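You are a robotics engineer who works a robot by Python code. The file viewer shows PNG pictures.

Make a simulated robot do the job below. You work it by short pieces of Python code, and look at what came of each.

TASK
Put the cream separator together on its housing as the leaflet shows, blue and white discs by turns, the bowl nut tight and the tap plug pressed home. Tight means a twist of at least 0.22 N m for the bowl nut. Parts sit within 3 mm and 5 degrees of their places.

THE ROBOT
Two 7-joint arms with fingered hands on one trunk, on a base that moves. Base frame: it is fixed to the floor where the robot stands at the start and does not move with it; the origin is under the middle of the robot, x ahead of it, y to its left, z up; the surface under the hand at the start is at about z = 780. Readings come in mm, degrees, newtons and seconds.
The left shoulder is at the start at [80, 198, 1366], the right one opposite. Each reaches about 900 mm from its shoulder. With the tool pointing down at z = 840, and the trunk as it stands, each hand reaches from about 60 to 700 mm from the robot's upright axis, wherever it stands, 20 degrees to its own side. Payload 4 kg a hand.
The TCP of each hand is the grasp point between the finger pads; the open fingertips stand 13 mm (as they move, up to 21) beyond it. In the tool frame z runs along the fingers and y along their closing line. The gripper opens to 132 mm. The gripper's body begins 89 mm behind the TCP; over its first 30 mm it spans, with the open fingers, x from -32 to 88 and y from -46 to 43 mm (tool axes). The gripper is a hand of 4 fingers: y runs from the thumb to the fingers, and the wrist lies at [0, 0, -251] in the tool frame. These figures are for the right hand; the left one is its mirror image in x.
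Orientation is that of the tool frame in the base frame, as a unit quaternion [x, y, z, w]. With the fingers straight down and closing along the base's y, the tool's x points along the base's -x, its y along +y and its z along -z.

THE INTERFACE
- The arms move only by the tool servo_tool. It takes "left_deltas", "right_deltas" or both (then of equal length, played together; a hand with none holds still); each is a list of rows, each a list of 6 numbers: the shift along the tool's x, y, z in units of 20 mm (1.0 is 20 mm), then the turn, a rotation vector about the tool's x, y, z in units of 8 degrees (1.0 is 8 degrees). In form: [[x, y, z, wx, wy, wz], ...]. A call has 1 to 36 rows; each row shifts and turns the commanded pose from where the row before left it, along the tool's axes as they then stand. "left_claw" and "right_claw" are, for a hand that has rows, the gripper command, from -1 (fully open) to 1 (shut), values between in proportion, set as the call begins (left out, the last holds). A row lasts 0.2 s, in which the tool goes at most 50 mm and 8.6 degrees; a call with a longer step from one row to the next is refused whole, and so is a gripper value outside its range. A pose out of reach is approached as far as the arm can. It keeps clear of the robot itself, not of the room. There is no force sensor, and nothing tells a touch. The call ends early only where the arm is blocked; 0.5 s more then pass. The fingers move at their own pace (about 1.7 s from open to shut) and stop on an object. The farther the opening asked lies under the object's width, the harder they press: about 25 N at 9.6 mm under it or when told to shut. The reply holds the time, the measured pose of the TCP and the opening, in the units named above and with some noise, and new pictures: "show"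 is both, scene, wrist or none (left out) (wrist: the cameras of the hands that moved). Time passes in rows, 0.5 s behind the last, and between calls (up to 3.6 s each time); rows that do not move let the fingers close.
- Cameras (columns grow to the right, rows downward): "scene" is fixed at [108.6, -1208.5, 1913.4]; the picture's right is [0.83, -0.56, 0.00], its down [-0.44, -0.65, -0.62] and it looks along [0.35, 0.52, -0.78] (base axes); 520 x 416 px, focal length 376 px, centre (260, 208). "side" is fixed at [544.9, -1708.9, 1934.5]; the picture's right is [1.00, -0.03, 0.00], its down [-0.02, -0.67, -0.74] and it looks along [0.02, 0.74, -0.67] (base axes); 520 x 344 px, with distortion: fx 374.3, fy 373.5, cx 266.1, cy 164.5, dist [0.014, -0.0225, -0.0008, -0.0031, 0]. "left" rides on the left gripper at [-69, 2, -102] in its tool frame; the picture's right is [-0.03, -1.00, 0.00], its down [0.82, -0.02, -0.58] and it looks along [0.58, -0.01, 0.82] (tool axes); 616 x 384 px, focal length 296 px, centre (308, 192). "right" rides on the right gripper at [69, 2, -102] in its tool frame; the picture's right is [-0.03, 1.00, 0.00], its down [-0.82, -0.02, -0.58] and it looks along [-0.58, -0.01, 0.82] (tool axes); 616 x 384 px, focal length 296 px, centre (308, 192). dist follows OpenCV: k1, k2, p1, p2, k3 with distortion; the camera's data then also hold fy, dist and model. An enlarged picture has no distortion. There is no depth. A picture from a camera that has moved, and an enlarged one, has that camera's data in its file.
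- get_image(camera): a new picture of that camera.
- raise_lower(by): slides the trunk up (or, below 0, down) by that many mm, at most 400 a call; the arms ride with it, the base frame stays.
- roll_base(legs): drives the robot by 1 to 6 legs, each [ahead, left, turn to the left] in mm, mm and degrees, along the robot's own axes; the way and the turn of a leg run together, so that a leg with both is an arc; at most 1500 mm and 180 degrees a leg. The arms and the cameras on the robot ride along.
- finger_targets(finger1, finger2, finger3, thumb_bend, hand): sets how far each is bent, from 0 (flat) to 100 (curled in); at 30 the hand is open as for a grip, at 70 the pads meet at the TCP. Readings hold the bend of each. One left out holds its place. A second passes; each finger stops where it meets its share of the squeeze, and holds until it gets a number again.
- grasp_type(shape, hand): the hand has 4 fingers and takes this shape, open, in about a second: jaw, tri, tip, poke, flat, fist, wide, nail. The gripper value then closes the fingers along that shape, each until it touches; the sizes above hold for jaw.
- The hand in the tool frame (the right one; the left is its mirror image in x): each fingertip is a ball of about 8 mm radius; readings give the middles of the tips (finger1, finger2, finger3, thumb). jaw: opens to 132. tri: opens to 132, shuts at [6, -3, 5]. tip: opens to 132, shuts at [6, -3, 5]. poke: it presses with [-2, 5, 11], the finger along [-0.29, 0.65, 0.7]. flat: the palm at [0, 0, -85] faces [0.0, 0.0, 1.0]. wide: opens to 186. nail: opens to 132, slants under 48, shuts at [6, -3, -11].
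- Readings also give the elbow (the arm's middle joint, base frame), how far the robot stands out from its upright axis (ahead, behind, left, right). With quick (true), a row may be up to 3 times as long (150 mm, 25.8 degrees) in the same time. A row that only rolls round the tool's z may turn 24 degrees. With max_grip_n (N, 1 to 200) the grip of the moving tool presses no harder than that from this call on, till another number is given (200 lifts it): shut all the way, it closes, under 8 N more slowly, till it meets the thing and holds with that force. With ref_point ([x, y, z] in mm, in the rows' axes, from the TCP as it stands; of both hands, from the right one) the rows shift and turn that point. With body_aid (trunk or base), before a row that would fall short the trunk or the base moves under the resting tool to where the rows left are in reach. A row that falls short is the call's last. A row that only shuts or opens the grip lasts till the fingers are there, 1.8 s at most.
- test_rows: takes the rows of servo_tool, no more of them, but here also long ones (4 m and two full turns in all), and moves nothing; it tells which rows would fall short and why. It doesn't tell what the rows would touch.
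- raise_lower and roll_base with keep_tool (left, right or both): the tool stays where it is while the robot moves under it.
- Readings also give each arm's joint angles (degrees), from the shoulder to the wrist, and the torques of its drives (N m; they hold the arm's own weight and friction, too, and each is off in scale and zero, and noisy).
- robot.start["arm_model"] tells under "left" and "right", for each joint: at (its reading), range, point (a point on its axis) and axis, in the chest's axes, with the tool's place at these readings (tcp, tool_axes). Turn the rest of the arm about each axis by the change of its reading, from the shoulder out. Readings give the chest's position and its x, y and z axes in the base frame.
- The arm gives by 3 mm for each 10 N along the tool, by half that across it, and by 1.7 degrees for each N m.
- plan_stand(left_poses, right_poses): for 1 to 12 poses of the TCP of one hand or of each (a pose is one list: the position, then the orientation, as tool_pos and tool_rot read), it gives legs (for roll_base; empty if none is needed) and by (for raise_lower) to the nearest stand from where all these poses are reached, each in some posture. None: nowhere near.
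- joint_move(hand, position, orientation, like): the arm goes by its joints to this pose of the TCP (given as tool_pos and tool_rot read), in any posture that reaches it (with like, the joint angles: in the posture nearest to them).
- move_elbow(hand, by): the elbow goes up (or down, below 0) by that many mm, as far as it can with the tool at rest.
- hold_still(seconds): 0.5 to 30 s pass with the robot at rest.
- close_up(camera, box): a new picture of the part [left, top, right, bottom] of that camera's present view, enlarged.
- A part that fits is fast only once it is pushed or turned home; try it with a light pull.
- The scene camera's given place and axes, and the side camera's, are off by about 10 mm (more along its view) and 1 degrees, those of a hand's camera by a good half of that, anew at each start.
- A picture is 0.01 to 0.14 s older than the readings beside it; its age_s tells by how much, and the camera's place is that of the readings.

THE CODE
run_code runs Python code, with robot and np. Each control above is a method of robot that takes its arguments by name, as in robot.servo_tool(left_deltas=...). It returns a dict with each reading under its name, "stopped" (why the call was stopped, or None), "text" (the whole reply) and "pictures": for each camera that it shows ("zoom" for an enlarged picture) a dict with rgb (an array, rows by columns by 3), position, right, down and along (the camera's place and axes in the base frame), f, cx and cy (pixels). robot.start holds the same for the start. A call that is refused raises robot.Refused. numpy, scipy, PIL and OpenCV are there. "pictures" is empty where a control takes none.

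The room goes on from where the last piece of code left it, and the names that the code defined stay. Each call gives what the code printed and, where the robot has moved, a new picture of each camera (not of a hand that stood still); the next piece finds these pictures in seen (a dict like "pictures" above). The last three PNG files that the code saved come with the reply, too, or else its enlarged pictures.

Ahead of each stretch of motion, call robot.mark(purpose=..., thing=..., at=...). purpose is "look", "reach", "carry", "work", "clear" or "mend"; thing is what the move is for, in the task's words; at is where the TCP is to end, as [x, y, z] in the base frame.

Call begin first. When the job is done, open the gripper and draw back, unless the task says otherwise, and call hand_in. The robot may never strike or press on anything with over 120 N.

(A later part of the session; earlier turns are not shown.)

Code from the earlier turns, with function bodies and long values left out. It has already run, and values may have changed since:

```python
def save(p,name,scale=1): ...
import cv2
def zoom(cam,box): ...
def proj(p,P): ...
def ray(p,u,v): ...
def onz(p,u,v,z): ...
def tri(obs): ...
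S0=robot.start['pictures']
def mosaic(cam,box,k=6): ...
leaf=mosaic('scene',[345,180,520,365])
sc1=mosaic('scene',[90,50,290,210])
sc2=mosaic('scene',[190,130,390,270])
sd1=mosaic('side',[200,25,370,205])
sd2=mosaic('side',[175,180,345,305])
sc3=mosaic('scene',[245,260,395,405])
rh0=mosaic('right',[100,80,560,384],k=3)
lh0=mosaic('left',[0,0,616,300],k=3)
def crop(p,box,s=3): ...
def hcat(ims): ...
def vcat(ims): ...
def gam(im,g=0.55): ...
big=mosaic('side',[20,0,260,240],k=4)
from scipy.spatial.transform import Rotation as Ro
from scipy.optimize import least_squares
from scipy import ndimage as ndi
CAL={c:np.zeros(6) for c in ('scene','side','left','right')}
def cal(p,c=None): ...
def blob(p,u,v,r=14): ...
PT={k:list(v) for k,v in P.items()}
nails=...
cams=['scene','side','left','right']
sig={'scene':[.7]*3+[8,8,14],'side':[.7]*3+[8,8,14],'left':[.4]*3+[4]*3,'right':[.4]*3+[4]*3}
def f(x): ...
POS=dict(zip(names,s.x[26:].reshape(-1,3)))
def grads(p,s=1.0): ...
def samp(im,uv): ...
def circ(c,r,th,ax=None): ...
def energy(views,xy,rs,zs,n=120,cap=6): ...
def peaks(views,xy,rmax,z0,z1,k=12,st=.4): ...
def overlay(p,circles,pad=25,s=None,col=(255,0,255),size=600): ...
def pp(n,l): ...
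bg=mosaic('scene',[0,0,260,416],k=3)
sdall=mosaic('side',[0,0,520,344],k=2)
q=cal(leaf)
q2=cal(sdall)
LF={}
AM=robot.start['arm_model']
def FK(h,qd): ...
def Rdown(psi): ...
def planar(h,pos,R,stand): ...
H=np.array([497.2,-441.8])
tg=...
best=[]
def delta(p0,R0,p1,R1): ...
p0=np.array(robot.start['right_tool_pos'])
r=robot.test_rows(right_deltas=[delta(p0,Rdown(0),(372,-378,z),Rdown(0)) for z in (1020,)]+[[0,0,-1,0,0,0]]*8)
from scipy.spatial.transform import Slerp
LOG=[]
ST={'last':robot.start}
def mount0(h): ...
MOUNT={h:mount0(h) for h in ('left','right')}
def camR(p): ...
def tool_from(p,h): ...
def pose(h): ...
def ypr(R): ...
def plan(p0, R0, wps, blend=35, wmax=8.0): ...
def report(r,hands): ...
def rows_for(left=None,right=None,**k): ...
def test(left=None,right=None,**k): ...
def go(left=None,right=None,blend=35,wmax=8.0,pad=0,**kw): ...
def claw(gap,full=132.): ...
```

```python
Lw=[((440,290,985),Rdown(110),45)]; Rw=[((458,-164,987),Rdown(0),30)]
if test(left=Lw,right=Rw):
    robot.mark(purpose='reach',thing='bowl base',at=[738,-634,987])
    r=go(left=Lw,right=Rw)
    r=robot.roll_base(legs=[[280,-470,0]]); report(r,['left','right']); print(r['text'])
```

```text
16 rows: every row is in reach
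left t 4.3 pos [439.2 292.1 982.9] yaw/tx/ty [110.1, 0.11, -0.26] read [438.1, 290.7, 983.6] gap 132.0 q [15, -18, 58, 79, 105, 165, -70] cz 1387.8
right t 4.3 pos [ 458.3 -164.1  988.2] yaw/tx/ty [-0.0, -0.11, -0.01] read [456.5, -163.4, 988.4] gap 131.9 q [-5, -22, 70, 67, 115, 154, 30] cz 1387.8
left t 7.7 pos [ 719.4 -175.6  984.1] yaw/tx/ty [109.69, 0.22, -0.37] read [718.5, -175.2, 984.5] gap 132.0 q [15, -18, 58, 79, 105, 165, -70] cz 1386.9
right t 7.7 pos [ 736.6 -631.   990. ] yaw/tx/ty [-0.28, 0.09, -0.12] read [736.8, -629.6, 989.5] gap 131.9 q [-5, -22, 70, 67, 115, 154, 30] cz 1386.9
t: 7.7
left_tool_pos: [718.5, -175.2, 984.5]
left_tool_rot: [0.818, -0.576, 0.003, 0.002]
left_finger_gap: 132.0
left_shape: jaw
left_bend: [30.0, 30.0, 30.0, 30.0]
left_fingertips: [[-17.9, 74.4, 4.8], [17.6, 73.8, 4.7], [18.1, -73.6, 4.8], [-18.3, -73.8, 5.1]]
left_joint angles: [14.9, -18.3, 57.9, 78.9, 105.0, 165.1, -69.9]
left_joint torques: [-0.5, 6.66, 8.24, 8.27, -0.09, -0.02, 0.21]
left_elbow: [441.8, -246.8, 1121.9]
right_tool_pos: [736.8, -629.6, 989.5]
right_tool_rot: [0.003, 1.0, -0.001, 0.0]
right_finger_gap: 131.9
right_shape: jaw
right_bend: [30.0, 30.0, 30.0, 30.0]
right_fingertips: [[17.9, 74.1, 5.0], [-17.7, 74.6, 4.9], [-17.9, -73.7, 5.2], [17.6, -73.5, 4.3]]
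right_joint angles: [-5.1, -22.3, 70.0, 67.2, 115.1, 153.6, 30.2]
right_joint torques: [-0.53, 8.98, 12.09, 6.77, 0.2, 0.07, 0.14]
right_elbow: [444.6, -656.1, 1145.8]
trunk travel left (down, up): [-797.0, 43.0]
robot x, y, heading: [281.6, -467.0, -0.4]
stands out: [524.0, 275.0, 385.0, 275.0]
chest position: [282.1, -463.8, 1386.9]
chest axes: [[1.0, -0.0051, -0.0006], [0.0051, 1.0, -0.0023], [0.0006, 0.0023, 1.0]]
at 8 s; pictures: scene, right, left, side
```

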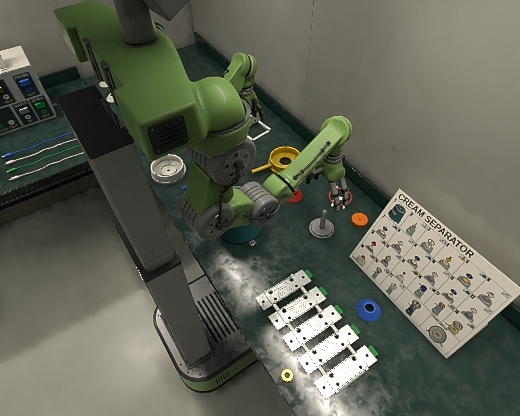

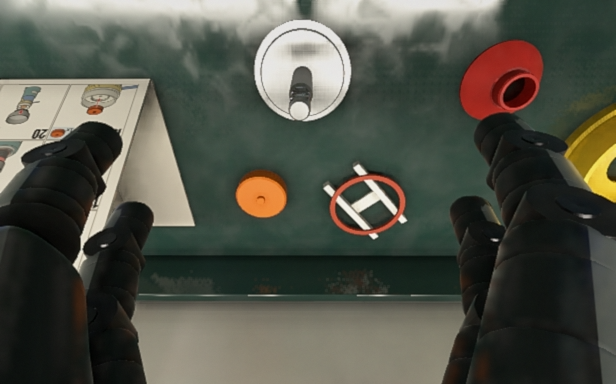

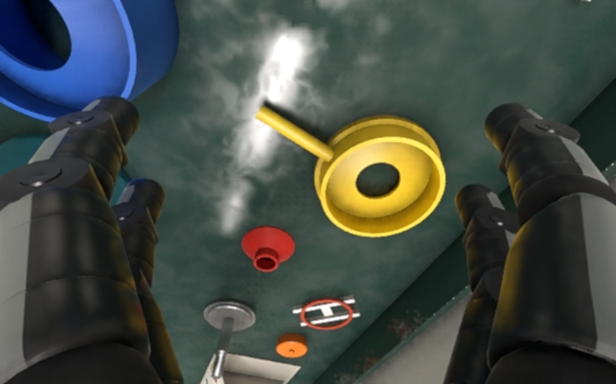

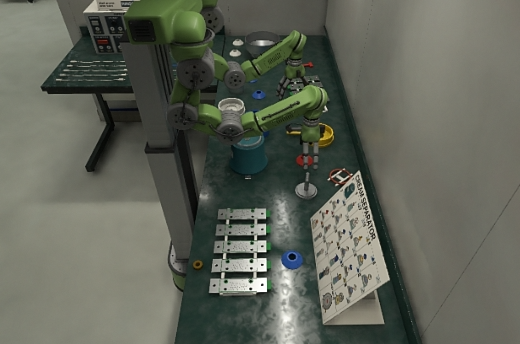

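```python
def shot(cam,box=None,k=3):
    base=robot.get_image(camera=cam)['pictures'][cam]
    H_,W=base['rgb'].shape[:2]
    if box is None: box=[0,0,W,H_]
    l,t,r_,b=[int(round(x)) for x in box]; l=max(l,0);t=max(t,0);r_=min(r_,W);b=min(b,H_)
    tw,th=W/k,H_/k; Wm=(r_-l)*k; Hm=(b-t)*k
    ref=dict(cam=cam,position=base['position'],right=base['right'],down=base['down'],along=base['along'],f=base['f']*k,cx=(base['cx']-l)*k,cy=(base['cy']-t)*k)
    out=np.zeros((Hm,Wm,3),np.float32); cnt=np.zeros((Hm,Wm,1),np.float32)
    def axis(a,b_,tw,W):
        if b_-a<=tw-2: return [min(max(0,(a+b_-tw)/2),W-tw)]
        return np.linspace(max(0,a-1),min(W,b_+1)-tw,int(np.ceil((b_-a+2-tw)/(tw*.8)))+1)
    def K(p): return np.array([[p['f'],0,p['cx']-.5],[0,p['f'],p['cy']-.5],[0,0,1]])
    for x in axis(l,r_,tw,W):
        for y in axis(t,b,th,H_):
            z=zoom(cam,[x,y,min(W,x+tw),min(H_,y+th)]); Hh=K(ref)@np.linalg.inv(K(z))
            hh,ww=z['rgb'].shape[:2]
            wt=np.outer(np.minimum(np.minimum(np.arange(hh),np.arange(hh)[::-1])+.2,50),np.minimum(np.minimum(np.arange(ww),np.arange(ww)[::-1])+.2,50)).astype(np.float32)
            w=cv2.warpPerspective(z['rgb'].astype(np.float32),Hh,(Wm,Hm),flags=cv2.INTER_CUBIC,borderMode=cv2.BORDER_REPLICATE)
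            m=cv2.warpPerspective(wt,Hh,(Wm,Hm),flags=cv2.INTER_NEAREST)[...,None]
            out+=w*m; cnt+=m
    ref['rgb']=np.clip(out/np.maximum(cnt,1e-6),0,255).astype(np.uint8)
    if cam in MOUNT: ref['tool']=tool_from(base,cam)
    return ref
def around(cam,pts,rad=0,k=4,pad=8):
    base=robot.get_image(camera=cam)['pictures'][cam]; base['cam']=cam; q=cal(base)
    th=np.linspace(0,2*np.pi,16)
    uv=np.vstack([proj(q,circ(c,rad,th)) for c in np.atleast_2d(pts)])
    return shot(cam,[*(uv.min(0)-pad),*(uv.max(0)+pad)],k)
rh1=shot('right',[200,0,616,260],4); lh1=shot('left',[0,0,470,384],3)
save(gam(rh1['rgb'],.9),'a.png',.8)
z=shot('left',[195,290,265,384],6); z2=shot('side',[290,165,325,205],6)
save(hcat([cv2.resize(gam(z['rgb'],.7),None,fx=1.5,fy=1.5,interpolation=cv2.INTER_CUBIC),gam(crop(sd1,[560,870,715,1055],4),.8)]),'b.png')
```

```text
at 8 s; pictures: a.png, b.png
```

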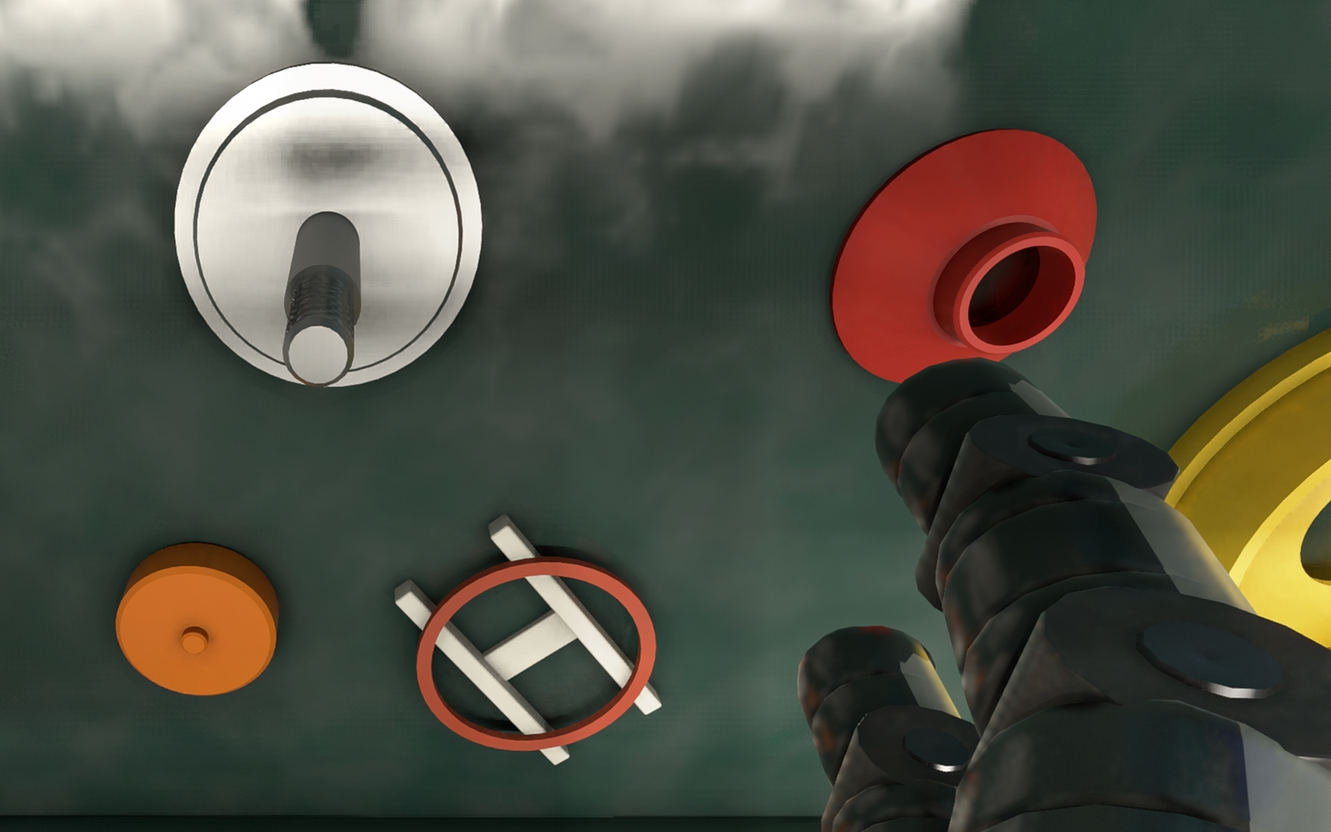

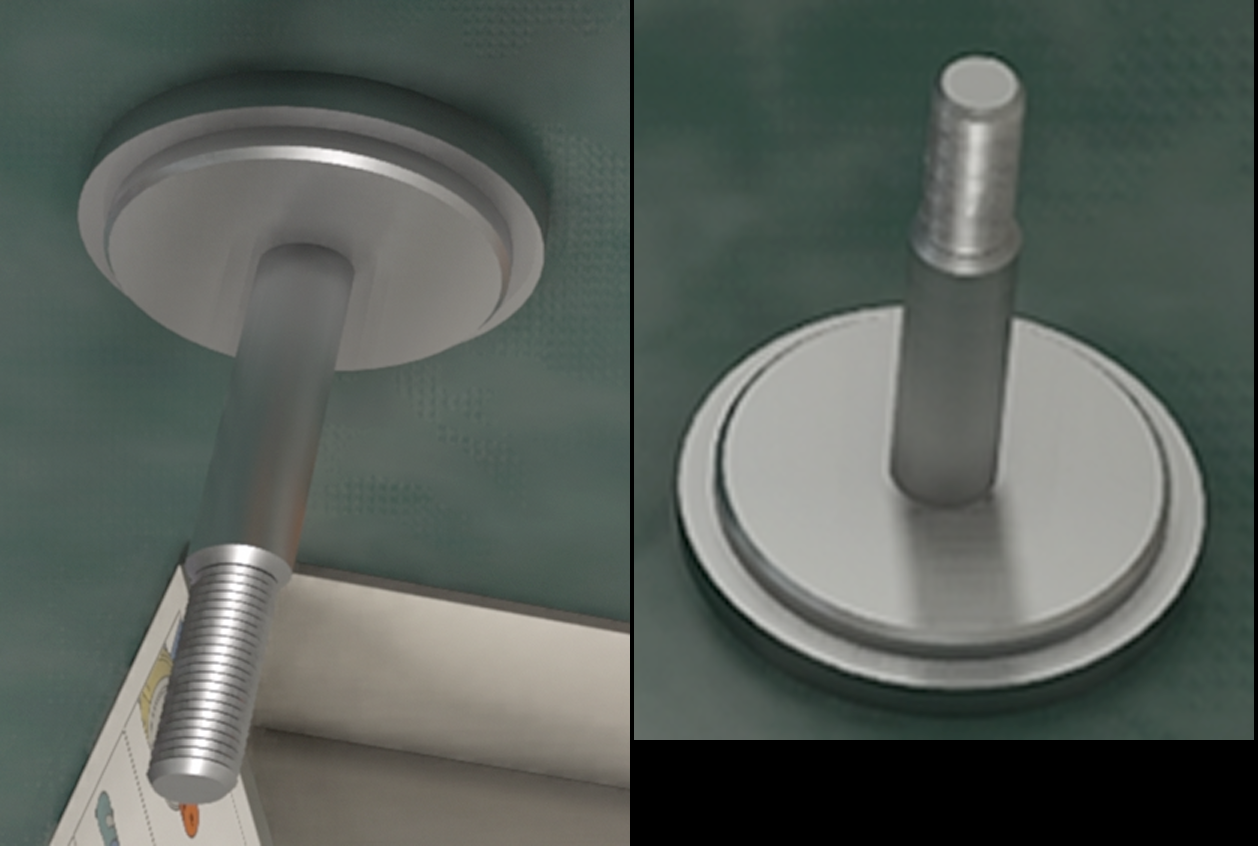

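```python
def edges(p,c,r,w=4,n=72,ax=None,gmin=2.0,q=None,arc=None):
    q=q or cal(p); gx,gy=grads(p); th=np.linspace(0,2*np.pi,n,endpoint=False) if arc is None else np.radians(np.linspace(arc[0],arc[1],n))
    uv=proj(q,circ(c,r,th,ax)); t=proj(q,circ(c,r,th+1e-3,ax))-uv; t/=np.linalg.norm(t,axis=1,keepdims=True); nn=np.stack([t[:,1],-t[:,0]],1)
    s=np.arange(-w,w+.01,.25); S=uv[:,None]+s[None,:,None]*nn[:,None]
    GX=samp(gx,S);GY=samp(gy,S)
    gn=np.linalg.norm(GX*nn[:,None,0:1]+GY*nn[:,None,1:2],axis=-1); gt=np.linalg.norm(GX*t[:,None,0:1]+GY*t[:,None,1:2],axis=-1)
    g=ndi.gaussian_filter1d(gn,2,axis=1); i=g.argmax(1); a=np.arange(len(th))
    ok=(i>0)&(i<len(s)-1)&(gn[a,i]>gmin)&(gt[a,i]<.3*gn[a,i])
    Hh,W=p['rgb'].shape[:2]; ok&=(uv[:,0]>w+2)&(uv[:,1]>w+2)&(uv[:,0]<W-w-2)&(uv[:,1]<Hh-w-2)
    return S[a,i][ok]
def cres(q,c,r,E,ax=None):
    ax=np.eye(3) if ax is None else ax
    d=((E[:,0:1]-q['cx'])/q['f'])*q['right']+((E[:,1:2]-q['cy'])/q['f'])*q['down']+q['along']
    o=(q['position']-np.array(c))@ax; d=d@ax; X=o+d*(-o[2]/d[:,2:3]); th=np.arctan2(X[:,1],X[:,0])
    for _ in range(2):
        uv=proj(q,circ(c,r,th,ax)); t=(proj(q,circ(c,r,th+1e-4,ax))-uv)/1e-4
        e=E-uv; th=th+np.clip((e*t).sum(1)/(t*t).sum(1),-.3,.3)
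    t/=np.linalg.norm(t,axis=1,keepdims=True); return e[:,0]*t[:,1]-e[:,1]*t[:,0]
def locate(views,xy,circles,dz=False,search=6,tilt=False,verbose=True,ws=(6,3,2.5),gmin=2.0):
    # circles: (r,z); finds the axis (and, if asked, a height offset and a lean) of a round part
    views=views if isinstance(views,list) else [views]; qs=[cal(p) for p in views]; x=np.array([xy[0],xy[1],0,0,0.])
    th=np.linspace(0,2*np.pi,60,endpoint=False); z0=np.mean([c[1] for c in circles])
    if search:
        g=np.arange(-search,search+.01,.5); DX,DY=np.meshgrid(g,g); E=0
        for p,q in zip(views,qs):
            gx,gy=grads(p,1.5)
            for r,z in circles:
                def pr(t): return proj(q,(circ((x[0],x[1],z),r,t)[None]+np.stack([DX.ravel(),DY.ravel(),0*DX.ravel()],1)[:,None]).reshape(-1,3)).reshape(-1,len(th),2)
                uv=pr(th); t=pr(th+1e-3)-uv; t/=np.linalg.norm(t,axis=-1,keepdims=True)
                GX=samp(gx,uv);GY=samp(gy,uv); gg=np.maximum(np.linalg.norm(GX*t[...,1:2]-GY*t[...,0:1],axis=-1)-3*np.linalg.norm(GX*t[...,0:1]+GY*t[...,1:2],axis=-1),0)
                E=E+(gg/(gg+5)).mean(1)
        i=np.argmax(E); x[0]+=DX.ravel()[i]; x[1]+=DY.ravel()[i]
    def geo(x):
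        A=Ro.from_rotvec(np.radians([-x[4],x[3],0])).as_matrix(); return [(np.array([x[0],x[1],z0+x[2]])+A[:,2]*(z-z0),r,A) for r,z in circles]
    for w in ws:
        O=[(q,j,edges(p,c,r,w,ax=A,q=q,gmin=gmin)) for p,q in zip(views,qs) for j,(c,r,A) in enumerate(geo(x))]; O=[o for o in O if len(o[2])>4]
        def f(x):
            G=geo(x); return np.concatenate([cres(q,G[j][0],G[j][1],E,G[j][2]) for q,j,E in O]+[[x[2]*(.05 if dz else 100),x[3]*(.05 if tilt else 100),x[4]*(.05 if tilt else 100)]])
        s=least_squares(f,x,loss='cauchy',f_scale=.7); x=s.x
    if verbose: print('  fit',np.round(x,2).tolist(),'n',len(s.fun),'med px',round(float(np.median(abs(s.fun))),2))
    ST['geo']=[(*c,r,A) for c,r,A in geo(x)]
    return x
CI={'housing':[(55.6,934),(61.2,934)],'base':[(45.6,790.6),(6,889.4)],'disc':[(13.5,802.6),(37.8,784.6)],'red':[(13.8,816.2),(16.2,816.2),(37.8,784.5)],
'ring':[(40.2,797),(45.8,797)],'yel':[(67.6,822.2),(62.8,822.2),(26.4,800.2)],'float':[(30.2,801.7)],'hood':[(23.2,865.4),(8,865.4)],'fch':[(67.4,821.6),(62.6,821.6),(5.6,790.6)],'nut':[(8.2,795.5),(15.8,795.5)],'dist':[(9.2,838.6),(12.5,838.4)]}
for n,k,vs in [('base','base_top',[rh1,lh1]),('red','red_top',[rh1,lh1]),('ring','ring',[rh1,lh1]),('float','float',[rh1,lh1]),('yel','yel_hole',[lh1,rh0])]:
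    print(n,POS[k])
    for v in vs: locate(v,POS[k],CI[n])
```

```text
base [ 738.5 -634.4  889.7]
  fit [743.6, -636.1, 0.0, 0.0, 0.0] n 90 med px 0.53
  fit [735.09, -629.5, 0.0, -0.0, -0.0] n 41 med px 0.5
red [ 754.6 -439.7  816.8]
  fit [758.27, -441.15, 0.0, -0.0, -0.0] n 191 med px 0.47
  fit [757.22, -433.03, -0.0, 0.0, -0.0] n 194 med px 0.27
ring [ 896.3 -561.2  794.6]
  fit [901.32, -562.16, 0.0, -0.0, -0.0] n 144 med px 0.72
  fit [893.5, -553.95, -0.0, -0.0, -0.0] n 64 med px 0.78
float [ 874.9 -688.4  805.4]
  fit [880.8, -691.06, -0.0, 0.0, -0.0] n 75 med px 0.64
  fit [876.23, -672.69, -0.0, 0.0, 0.0] n 64 med px 0.25
yel [ 841.  -274.5  799.3]
  fit [842.8, -269.09, -0.0, 0.0, -0.0] n 153 med px 0.61
  fit [841.86, -273.98, 0.0, -0.0, -0.0] n 208 med px 0.5
at 8 s; pictures: none, as the robot has not moved
```

```python
for k in CI: CI[k]=[list(c) for c in CI[k]]
XY={'housing':POS['spindle_top'][:2].copy(),'base':POS['base_top'][:2].copy(),'red':POS['red_top'][:2].copy(),'ring':POS['ring'][:2].copy(),'yel':POS['yel_hole'][:2].copy(),'float':POS['float'][:2].copy(),'hood':POS['hood'][:2].copy(),'fch':POS['fch'][:2].copy(),'nut':POS['nut'][:2].copy(),'dist':POS['dist'][:2].copy()}
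for n in ('w1','b3','b_far','b_a','b_b','w_a','w3','w4'): XY[n]=POS[n][:2].copy()
kind=lambda n: n if n in CI else 'disc'
VIEWS={'housing':[sc2,sd1,rh0],'base':[sc2,sd1,rh1,lh1],'red':[sc2,sd1,rh1,lh1],'ring':[sc2,sd1,rh0,rh1,lh1],'yel':[sc2,sd1,rh0,lh1],'float':[sc2,rh1,lh1],'hood':[sd1,lh0,sc1],'fch':[sd1,lh0,sc1],'nut':[sc3,sd2],'dist':[sc1,sd1],'w1':[sc2,sd1,lh0],'b3':[sd1,lh0],'b_far':[sc3,sd2],'b_a':[sc1,sd1],'b_b':[sc1,sd1],'w_a':[sc1,sd1]}
OBS=[]
def addobs(n,p,search=8,xy=None,idx=None):
    idx=range(len(CI[kind(n)])) if idx is None else idx
    x=locate(p,XY[n] if xy is None else xy,[CI[kind(n)][j] for j in idx],dz=True,search=search,verbose=False)
    for j,g in zip(idx,ST['geo']):
        E=edges(p,g[:3],g[3],3)
        if len(E)>12: OBS.append([p,n,j,E])
    return x
for n,vs in VIEWS.items():
    for p in vs: addobs(n,p,search=(12 if p is lh1 else 8 if p is rh1 else 2),xy=(XY[n]+[1,8] if p is lh1 else None))
PTS={k:v for k,v in PT.items() if k[:2] in('hR','hL') or k in('spindle_top',)}
def BA(jit=.3,fixed=(),show=True):
    pn=list(PTS); on=sorted({o[1] for o in OBS}); ck=sorted({(kind(o[1]),o[2]) for o in OBS})
    hp=[]; 
    for o in OBS:
        if o[0]['cam'] in MOUNT and not any(o[0] is p for p in hp): hp.append(o[0])
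    x0=np.concatenate([*[CAL[c] for c in cams],[6,4],*[POS[n] for n in pn],*[XY[n] for n in on],*[CI[k][j] for k,j in ck],np.zeros(6*len(hp))])
    a=26; b=a+3*len(pn); c_=b+2*len(on); d_=c_+2*len(ck); xi=x0.copy()
    allp={id(o[0]):o[0] for o in OBS}; allp.update({id(p):p for p in (sc1,sc2,sc3,sd1,sd2,rh0)})
    hid={id(p):i for i,p in enumerate(hp)}
    blocks=[]
    def camv(p): 
        i=cams.index(p['cam']); ii=list(range(6*i,6*i+6))
        if id(p) in hid: ii+=list(range(d_+6*hid[id(p)],d_+6*hid[id(p)]+6))
        return ii
    def cq(p,v): return cal(p,v[:6]+(v[6:12] if id(p) in hid else 0))
    for i,c in enumerate(cams): blocks.append((list(range(6*i,6*i+6)),lambda v,c=c:v/sig[c],0))
    blocks.append(([24,25],lambda v:(v-[6,4])/2,0))
    for i,p in enumerate(hp): blocks.append((list(range(d_+6*i,d_+6*i+6)),lambda v:v/np.array([jit*.1]*3+[jit]*3),0))
    for i,n in enumerate(pn):
        for p,u,v_ in PTS[n]: blocks.append((camv(p)+[a+3*i,a+3*i+1,a+3*i+2],lambda v,p=p,u=u,v_=v_:(proj(cq(p,v),v[-3:])[0]-[u,v_])/.5,1))
    blocks.append(([a+3*i+2 for i,n in enumerate(pn) if n[0]=='h'],lambda v:(v-v.mean())/.15,0))
    for h,xx,o in nails:
        T,R=tool_from(S0[h],h)
        for p,u,v_ in o: blocks.append((camv(p)+[24,25],lambda v,p=p,u=u,v_=v_,T=T,R=R,xx=xx:(proj(cq(p,v),T+R@[xx,-74-v[-2],5+v[-1]])[0]-[u,v_])/1.5,1))
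    for p,n,j,E in OBS:
        i=b+2*on.index(n); k=c_+2*ck.index((kind(n),j))
        blocks.append((camv(p)+[i,i+1,k,k+1],lambda v,p=p,E=E:cres(cq(p,v),(v[-4],v[-3],v[-1]),v[-2],E),2))
    blocks.append((list(range(c_,d_)),lambda v:(v-xi[c_:d_])/5,0))
    for ex in ST.get('extra',[]): blocks.append(ex)
    x=x0.copy()
    for it in range(10):
        A=np.zeros((len(x),len(x))); g=np.zeros(len(x))
        for ii,fn,ty in blocks:
            v=x[ii]; r=np.atleast_1d(fn(v)); J=np.stack([(fn(v+1e-4*e)-r)/1e-4 for e in np.eye(len(ii))],1)
            sc=max(1.,8/(it+1)**1.5)
            w=np.ones(len(r)) if ty==0 else 1/(1+(r/(2*sc))**2) if ty==1 else 1/(1+(r/(.8*sc))**2)*(10/72)/.5**2
            A[np.ix_(ii,ii)]+=J.T@(J*w[:,None]); g[ii]+=J.T@(w*r)
        x-=np.linalg.solve(A+1e-6*np.eye(len(x)),g)
    sd=np.sqrt(np.diag(np.linalg.inv(A+1e-6*np.eye(len(x)))))
    for i,c in enumerate(cams):
        CAL[c]=x[6*i:6*i+6]
        if show: print(c,np.round(CAL[c],2).tolist(),'+-',np.round(sd[6*i:6*i+6],2).tolist())
    for i,n in enumerate(pn): POS[n]=x[a+3*i:a+3*i+3]
    for i,n in enumerate(on): XY[n]=x[b+2*i:b+2*i+2]
    for i,(k,j) in enumerate(ck): CI[k][j]=list(x[c_+2*i:c_+2*i+2])
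    if show: print('shot offsets',np.round(x[d_:].reshape(-1,6)[:,3:],2).tolist())
    for o in OBS:
        p,n,j,E=o; v=x[camv(p)]; r_,z_=CI[kind(n)][j]; q=cq(p,v); m=np.median(abs(cres(q,(*XY[n],z_),r_,E)))
        if m>.9 and show: print('   poor',p['cam'],n,j,round(m,2),len(E))
        E2=edges(p,(*XY[n],z_),r_,3,q=q)
        if len(E2)>12: o[3]=E2
BA(show=False); BA()
print({k:np.round(v,1).tolist() for k,v in XY.items()}); print({k:np.round(v,1).tolist() for k,v in CI.items()})
```

```text
scene [1.24, -0.71, 1.15, -5.35, 2.68, -15.04] +- [0.03, 0.04, 0.04, 1.36, 0.99, 1.58]
side [-0.62, -0.11, 0.49, 0.78, -0.71, -16.16] +- [0.03, 0.04, 0.04, 1.55, 1.08, 1.88]
left [-0.77, -0.12, 0.27, -1.5, 5.57, 4.33] +- [0.05, 0.06, 0.05, 0.45, 0.66, 0.78]
right [0.46, -0.25, -0.16, 2.75, 0.84, 4.88] +- [0.03, 0.04, 0.05, 0.65, 0.64, 0.83]
shot offsets [[-0.03, 0.35, -0.31], [0.04, -0.34, 0.34], [0.05, 0.25, -0.15], [-0.06, -0.21, 0.17]]
   poor side red 1 2.46 21
{'housing': [496.7, -441.4], 'base': [741.4, -635.1], 'red': [756.1, -439.4], 'ring': [900.0, -560.7], 'yel': [842.8, -272.7], 'float': [879.5, -690.5], 'hood': [426.3, 186.9], 'fch': [403.6, -21.4], 'nut': [320.2, -981.4], 'dist': [379.2, 319.1], 'w1': [632.7, -56.1], 'b3': [554.6, 128.2], 'b_far': [653.9, -968.7], 'b_a': [589.1, 427.6], 'b_b': [512.8, 311.5], 'w_a': [421.8, 437.6], 'w3': [412.3, 648.0], 'w4': [429.4, 809.2]}
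{'housing': [[56.0, 934.1], [61.6, 934.2]], 'base': [[46.2, 788.5], [6.3, 888.9]], 'disc': [[13.7, 802.9], [38.2, 783.9]], 'red': [[13.9, 815.9], [16.3, 816.0], [38.2, 783.8]], 'ring': [[40.4, 794.6], [46.3, 794.7]], 'yel': [[68.3, 820.8], [63.0, 820.6], [26.3, 798.6]], 'float': [[30.2, 798.7]], 'hood': [[23.7, 865.2], [8.0, 865.2]], 'fch': [[68.3, 821.1], [62.9, 821.0], [5.6, 791.0]], 'nut': [[8.1, 794.9], [16.2, 794.9]], 'dist': [[9.5, 841.0], [9.4, 841.0]]}
at 8 s; pictures: none, as the robot has not moved
```

```python
def tipcircles(p,h,tips,r=8):
    T,R=p['tool'] if 'tool' in p else tool_from(p,h); q=cal(p); out=[]
    for t in tips:
        c=T+R@np.array(t); d=c-q['position']; d/=np.linalg.norm(d); a=np.cross(d,[1,.1,0]); a/=np.linalg.norm(a)
        out.append((*c,r,np.stack([a,np.cross(d,a),d],1)))
    return out
jt=[[18,74,5],[-18,74,5],[-18,-74,5],[18,-74,5]]
fr=shot('right',[0,80,616,290],3); fl=shot('left',[0,70,616,280],3)
save(vcat([overlay(fr,tipcircles(fr,'right',jt),60,s=1),overlay(fl,tipcircles(fl,'left',jt),60,s=1)]),'a.png')
robot.mark(purpose='reach',thing='bowl base',at=[741,-635,850])
r=robot.grasp_type(shape='tri',hand='right'); report(r,['right']); print(r['right_fingertips'],r['right_bend'])
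```

```text
right t 8.6 pos [ 738.6 -632.3  988.4] yaw/tx/ty [-0.36, -0.09, 0.01] read [737.5, -631.9, 989.9] gap 131.9 q [-5, -22, 70, 67, 115, 154, 30] cz 1387.0
[[17.9, 74.1, 5.0], [-17.7, 74.6, 4.9], [-17.9, -73.7, 5.2], [17.6, -73.5, 4.3]] [30.0, 30.0, 30.0, 30.0]
at 9 s; pictures: scene, side, a.png
```

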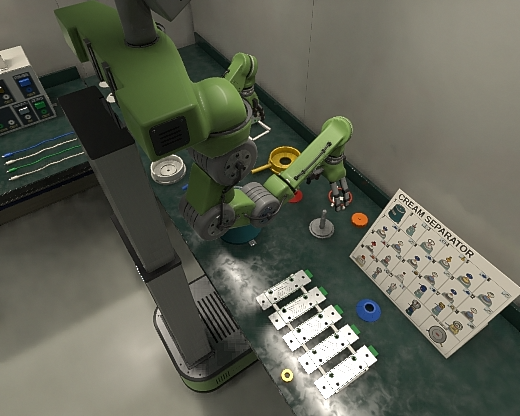

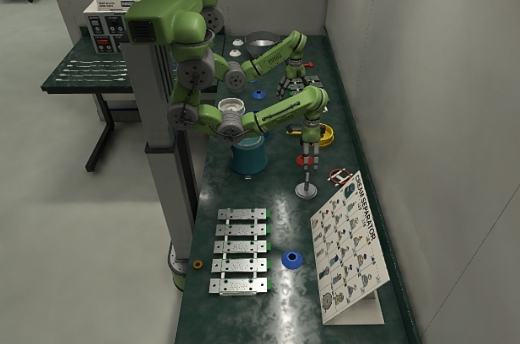

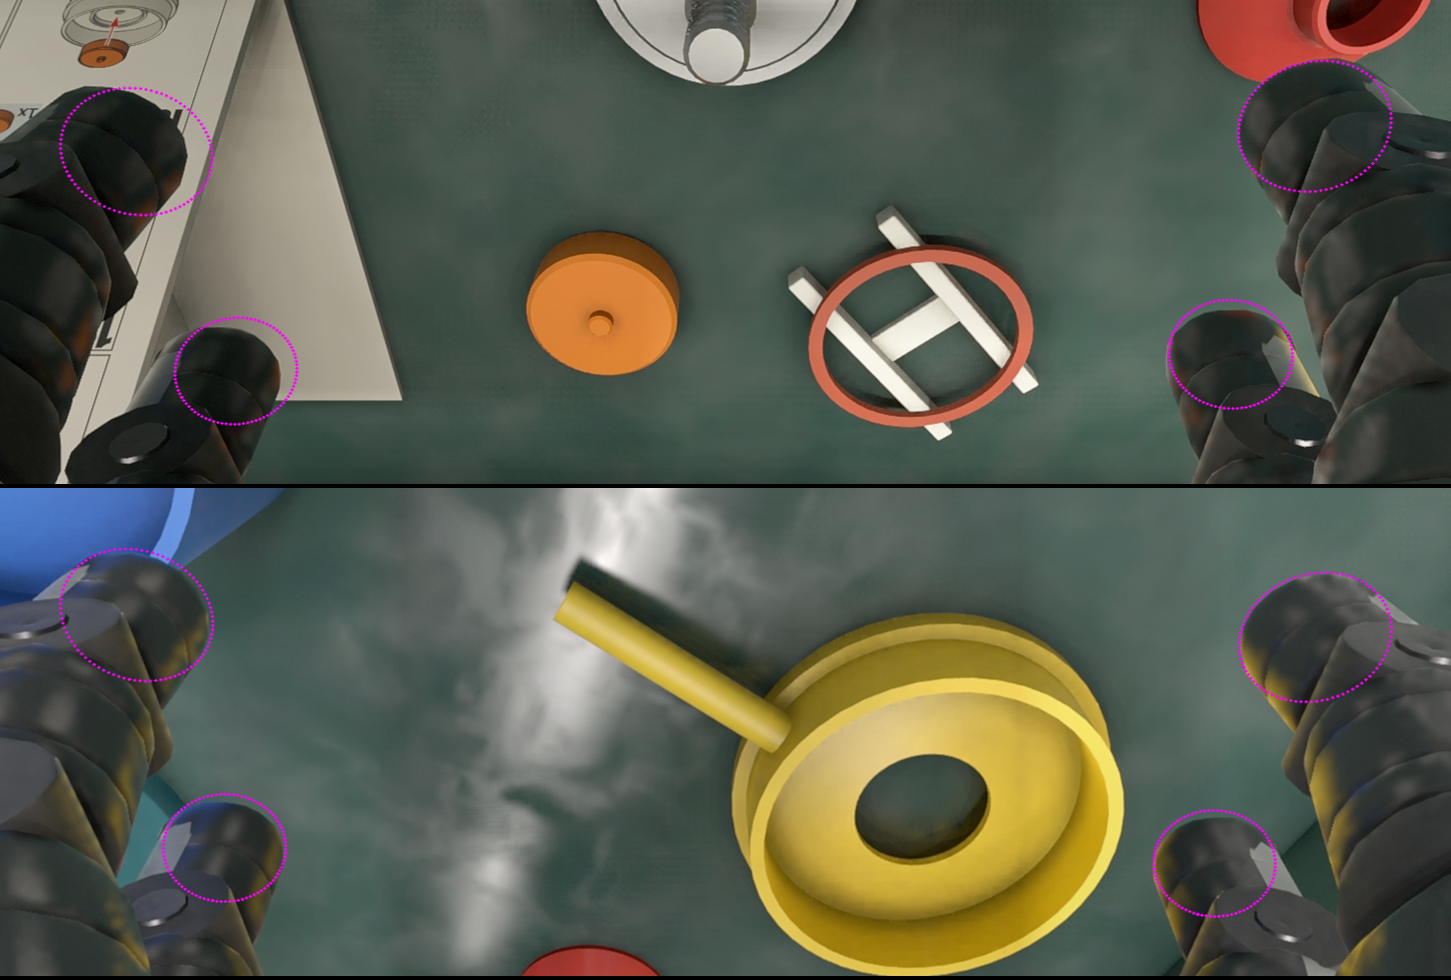

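```python
rh2=shot('right',[200,0,616,260],4); lh2=shot('left',[0,0,470,384],3)
r=go(right=[((753,-635,922),Rdown(0),25)],right_claw=claw(45))
print(r['right_fingertips'],r['right_bend'])
rh3=shot('right',None,3); save(rh3,'a.png',.8)
z=shot('side',[285,125,335,205],6); save(gam(z['rgb'],.8),'b.png',1.5)
```

```text
right t 9.8 pos [ 750.  -635.8  922.1] yaw/tx/ty [-0.27, -0.12, -0.06] read [750.6, -634.2, 922.3] gap 74.0 q [-5, -14, 51, 71, 126, 139, 41] cz 1387.1
[[18.0, 38.8, 5.8], [-18.3, 39.5, 5.6], [-17.5, -39.8, 6.1], [17.8, -47.2, 6.3]] [51.0, 51.0, 51.0, 44.0]
at 10 s; pictures: scene, right, side, a.png, b.png
```

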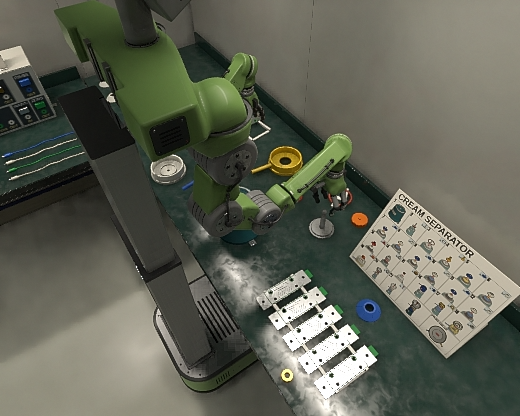

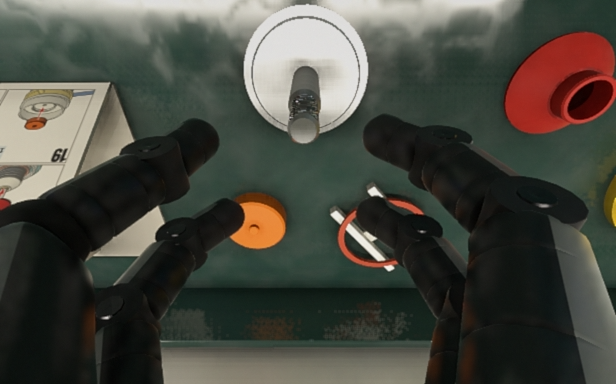

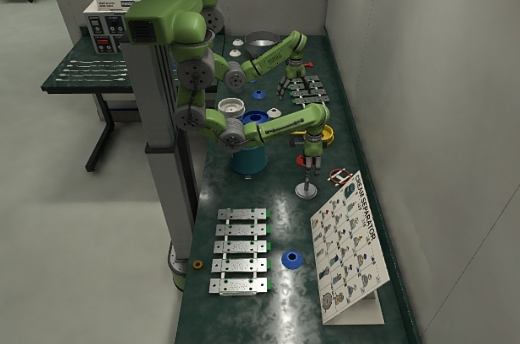

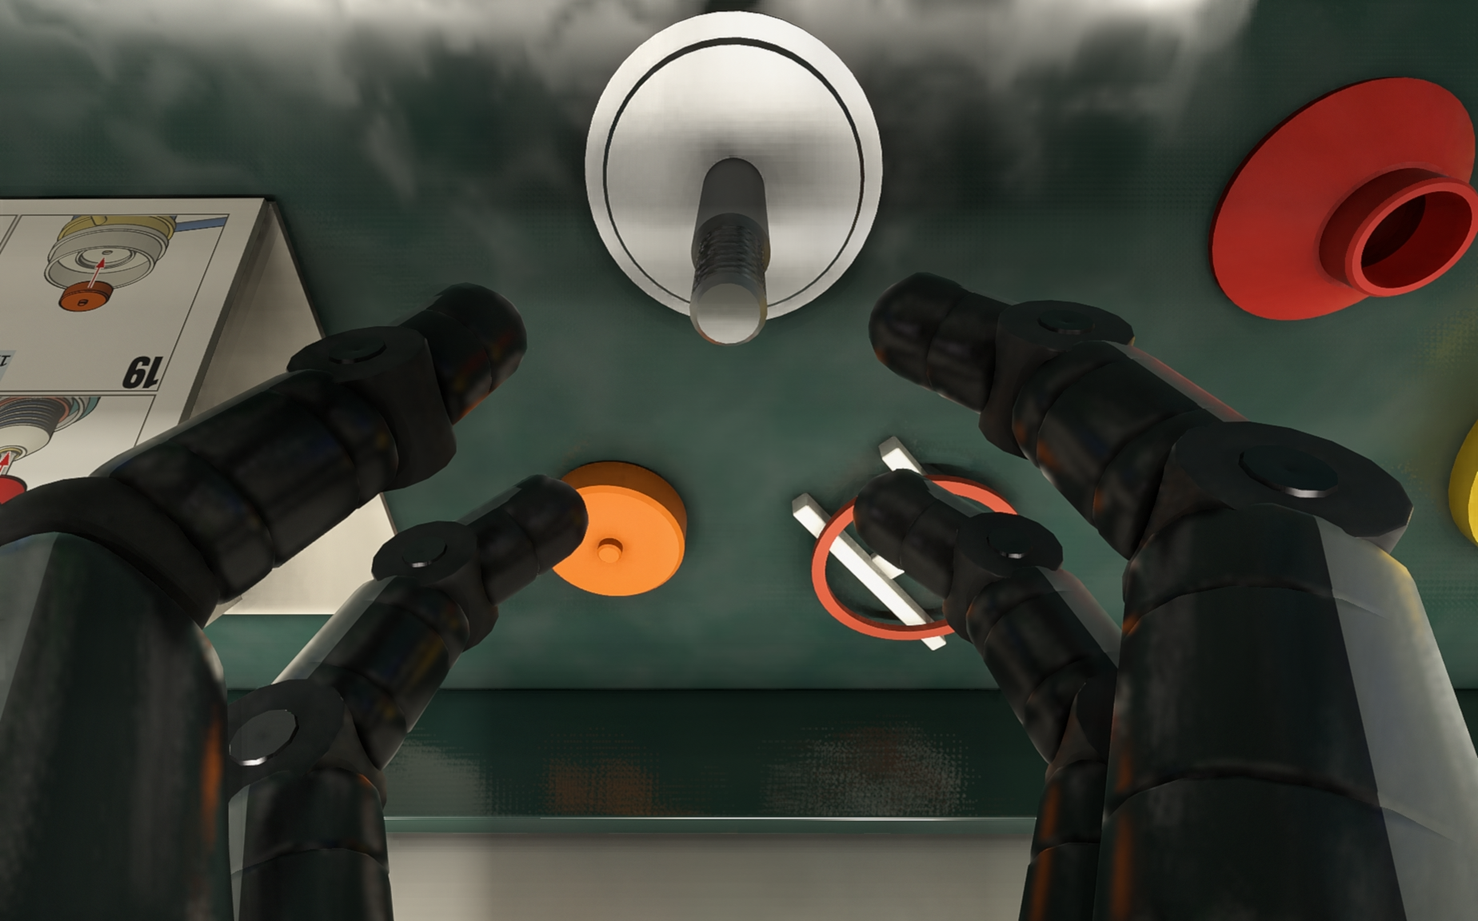

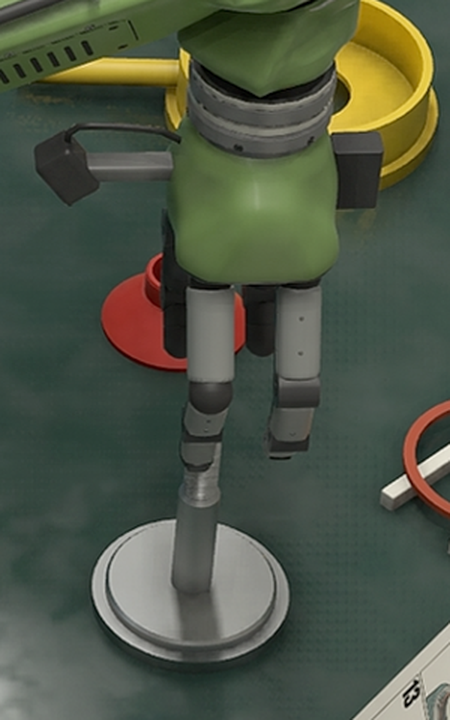

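```python
print(pose('right')[0],np.round(ypr(pose('right')[1]),2))
rh4=shot('right',None,3)
OBS[:]=[o for o in OBS if not(o[0] is rh1 or o[0] is lh1 or o[1]=='dist' and o[2]==1 or o[1]=='red' and o[2]==1 and o[0] is sd1)]
CI['dist']=[[9.5,841.0]]
for n in ('base','red','ring','float'):
    for p in (rh2,lh2,rh4): print(n,addobs(n,p,search=3))
print(addobs('yel',lh2,search=3))
ST['extra']=[]
def addtips(p,h,tips,wt=1.0):
    T,R=p['tool']; i=cams.index(h)
    for t,c in zip(tips,tipcircles(p,h,tips)):
        A=c[4]; dirn=-np.sign(t[1])*R[:,1]; a0=np.degrees(np.arctan2(dirn@A[:,1],dirn@A[:,0]))
        E=edges(p,c[:3],8,w=28 if (h=='right' and t[1]<0) else 12,n=15,ax=A,arc=(a0-20,a0+20),gmin=1.)
        if len(E)>4: ST['extra'].append((list(range(6*i,6*i+6)),lambda v,p=p,c=c,E=E:np.array([np.median(cres(cal(p,v),c[:3],8,E,c[4]))/2.0*wt]),0))
        print(h,t,len(E),np.median(cres(cal(p),c[:3],8,E,A)) if len(E) else None)
addtips(fr,'right',jt); addtips(fl,'left',jt)
BA(show=False); BA()
print({k:np.round(v,1).tolist() for k,v in XY.items()}); print({k:np.round(v,1).tolist() for k,v in CI.items()})
save(vcat([overlay(fr,tipcircles(fr,'right',jt),60,s=1),overlay(fl,tipcircles(fl,'left',jt),60,s=1)]),'a.png',.7)
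```

```text
[ 750.1 -635.9  922.2] [-0.3 -0.1 -0.1]
base [ 742.1 -634.3   -0.1   -0.    -0. ]
base [ 743.7 -636.3   -1.1    0.     0. ]
base [ 740.8 -635.5    0.3   -0.     0.1]
red [ 756.9 -438.5   -0.    -0.    -0. ]
red [ 757.7 -439.8   -0.3    0.    -0. ]
red [ 755.3 -439.8    0.1   -0.     0. ]
ring [ 900.7 -559.9   -0.    -0.    -0. ]
ring [ 901.9 -561.4   -1.    -0.     0. ]
ring [ 899.3 -560.9    0.4    0.     0. ]
float [ 880.4 -689.8   -0.4    0.    -0. ]
float [ 879.2 -683.     3.2   -0.     0. ]
float [ 878.8 -690.7    0.7    0.     0. ]
[ 844.2 -273.6   -0.8   -0.     0. ]
right [18, 74, 5] 15 -0.2499999589821212
right [-18, 74, 5] 14 -7.344019531396739e-09
right [-18, -74, 5] 13 -17.75076438124953
right [18, -74, 5] 14 -24.892245185440817
left [18, 74, 5] 14 -3.3749994605696894
left [-18, 74, 5] 11 -6.500095312325941
left [-18, -74, 5] 14 -2.2499995133233215
left [18, -74, 5] 15 -1.7499998848332874
scene [1.23, -0.71, 1.16, -4.96, 2.26, -10.63] +- [0.03, 0.04, 0.03, 1.17, 0.75, 0.84]
side [-0.62, -0.11, 0.5, 1.95, -0.23, -11.57] +- [0.02, 0.04, 0.03, 1.39, 0.74, 1.09]
left [-0.76, -0.2, 0.36, -1.1, 3.46, 4.74] +- [0.04, 0.05, 0.05, 0.2, 0.32, 0.24]
right [0.44, -0.23, -0.14, 4.06, 0.73, 7.49] +- [0.03, 0.03, 0.04, 0.17, 0.41, 0.24]
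shot offsets [[-0.16, 0.55, -0.24], [-0.17, -0.17, 0.57], [-0.64, -0.67, -0.5], [0.21, 0.06, -0.3], [0.41, 0.17, 0.41]]
{'housing': [498.1, -440.2], 'base': [742.5, -633.6], 'red': [757.1, -438.4], 'ring': [900.7, -559.4], 'yel': [843.6, -271.9], 'float': [880.4, -688.9], 'hood': [427.8, 187.2], 'fch': [405.1, -20.9], 'nut': [321.7, -979.5], 'dist': [380.7, 318.8], 'w1': [633.8, -55.9], 'b3': [556.1, 128.2], 'b_far': [654.9, -966.8], 'b_a': [590.3, 427.1], 'b_b': [514.1, 311.2], 'w_a': [423.3, 437.1], 'w3': [412.3, 648.0], 'w4': [429.4, 809.2]}
{'housing': [[55.9, 932.2], [61.5, 932.3]], 'base': [[46.2, 786.8], [6.3, 887.1]], 'disc': [[13.7, 801.4], [38.1, 782.4]], 'red': [[13.9, 814.2], [16.3, 814.3], [38.1, 782.2]], 'ring': [[40.3, 792.9], [46.2, 792.9]], 'yel': [[68.2, 819.2], [62.9, 819.0], [26.2, 797.1]], 'float': [[30.2, 796.9]], 'hood': [[23.7, 863.5], [8.0, 863.4]], 'fch': [[68.2, 819.5], [62.8, 819.4], [5.5, 789.4]], 'nut': [[8.1, 793.3], [16.2, 793.3]], 'dist': [[9.4, 839.5]]}
at 10 s; pictures: a.png
```

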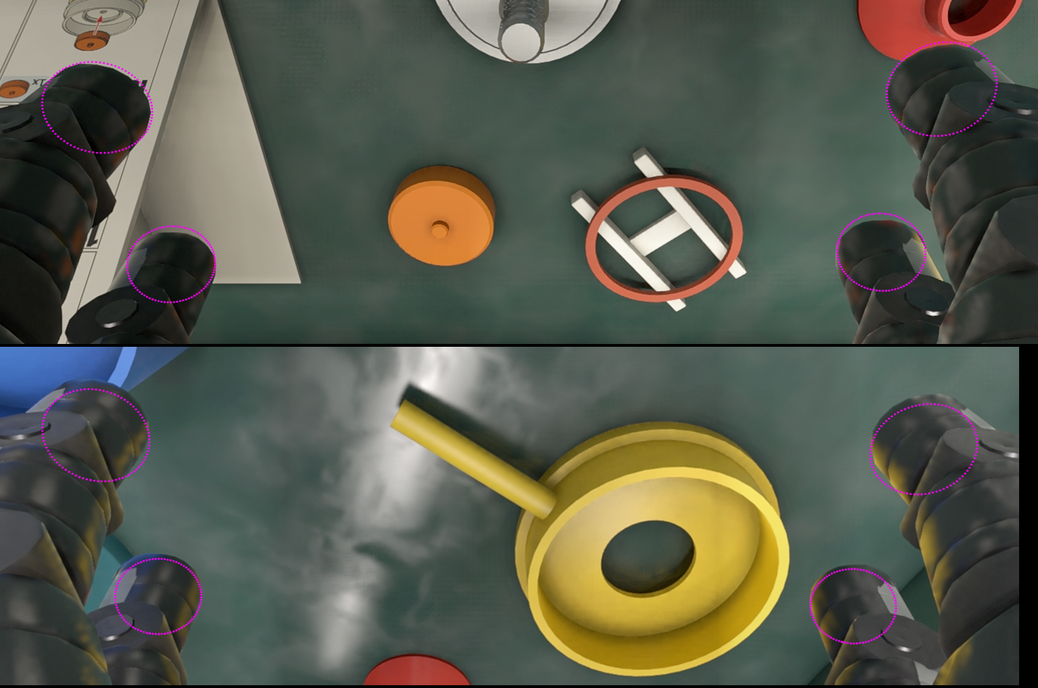

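```python
np.set_printoptions(precision=2,suppress=True,linewidth=170)
for nm,p in (('rh1',rh1),('rh2',rh2),('rh3',rh3),('rh4',rh4),('lh1',lh1),('lh2',lh2)):
    x=locate(p,XY['red'],CI['red'],dz=True,verbose=False); T,R=p['tool']
    print(nm,T,np.round(ypr(R),2),'red',x[:3],'in tool',R.T@(np.array([x[0],x[1],814+x[2]])-T))
for a,b in ((rh1,rh2),(lh1,lh2),(rh3,rh4)):
    A=a['rgb'][:500,:900].mean(2).astype(np.float32);B=b['rgb'][:500,:900].mean(2).astype(np.float32); print(cv2.phaseCorrelate(A,B))
for l in LOG: print(l[0],l[1],l[3]-l[1],np.degrees((Ro.from_matrix(l[2]).inv()*Ro.from_quat(l[4])).as_rotvec()))
```

```text
rh1 [ 736.64 -630.95  990.01] [-0.28  0.09 -0.12] red [ 757.87 -438.39    0.57] in tool [-20.01 193.04 175.07]
rh2 [ 738.63 -632.32  988.4 ] [-0.36 -0.09  0.01] red [ 758.27 -437.52    0.08] in tool [-18.67 194.88 174.33]
rh3 [ 750.02 -635.92  922.19] [-0.27 -0.09 -0.06] red [ 756.56 -438.82    0.08] in tool [ -5.78 197.23 107.91]
rh4 [ 750.06 -635.93  922.22] [-0.27 -0.07 -0.06] red [ 756.63 -438.86    0.1 ] in tool [ -5.78 197.22 107.89]
lh1 [ 719.42 -175.55  984.12] [109.69   0.22  -0.37] red [ 754.77 -436.28    1.07] in tool [256.13  54.8  170.87]
lh2 [ 722.22 -179.26  983.73] [109.82   0.14  -0.24] red [ 756.72 -437.65    0.44] in tool [253.98  55.31 170.44]
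((7.696214522651815, -5.764601239530265), 0.590703330078125)
((0.028644507023045662, -0.16105916701894785), 0.3514139599609375)
((-0.018372404016190558, 0.035430432430672454), 0.9773558095296224)
left [439.18 292.12 982.94] [-1.08 -1.42  0.66] [ 0.03 -0.03 -0.01]
right [ 458.3  -164.13  988.17] [-1.8   0.73  0.23] [-0.01  0.12 -0.01]
left [ 719.42 -175.55  984.12] [-0.92  0.35  0.38] [-0.07 -0.01 -0.01]
right [ 736.64 -630.95  990.01] [ 0.16  1.35 -0.51] [-0.    0.09  0.06]
right [ 738.63 -632.32  988.4 ] [-1.13  0.42  1.5 ] [ 0.01  0.03 -0.02]
right [ 749.97 -635.82  922.06] [0.63 1.62 0.24] [-0.06  0.11  0.08]
at 10 s; pictures: none, as the robot has not moved
```

```python
def tilt_of(R): return R
x=locate(rh4,XY['base'],CI['base'],dz=True); T,R=rh4['tool']
TZ=779.0
G=np.array([x[0],x[1],TZ+58])-Rdown(0)@[18,0,5.5]; print(G)
r=go(right=[(G+[0,0,55],Rdown(0),20,10),(G,Rdown(0),18)])
print(r['right_fingertips'],r['right_bend'])
p=shot('right',[180,0,440,260],4); x=locate(p,XY['base'],CI['base'],dz=True); T,R=p['tool']; print('post in tool',R.T@(np.array([x[0],x[1],TZ+58])-T))
save(overlay(p,ST['geo']+tipcircles(p,'right',r['right_fingertips']),40,size=900),'a.png')
```

```text
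fit [742.23, -634.14, 0.19, -0.0, 0.04] n 131 med px 0.22
[ 760.23 -634.14  842.5 ]
right t 11.6 pos [ 761.27 -633.3   841.67] yaw/tx/ty [0.19, -0.19, -0.02] read [761.2, -633.9, 843.6] gap 43.7 q [-5, -6, 36, 68, 139, 121, 53] cz 1388.3
[[17.6, 30.4, 5.1], [-18.2, 30.8, 4.7], [-18.0, -29.5, 4.8], [18.3, -30.8, 6.3]] [56.0, 56.0, 56.0, 57.0]
  fit [742.08, -633.31, -0.32, -0.0, -0.05] n 99 med px 0.28
post in tool [19.18  0.05  4.74]
at 12 s; pictures: scene, right, side, a.png
```

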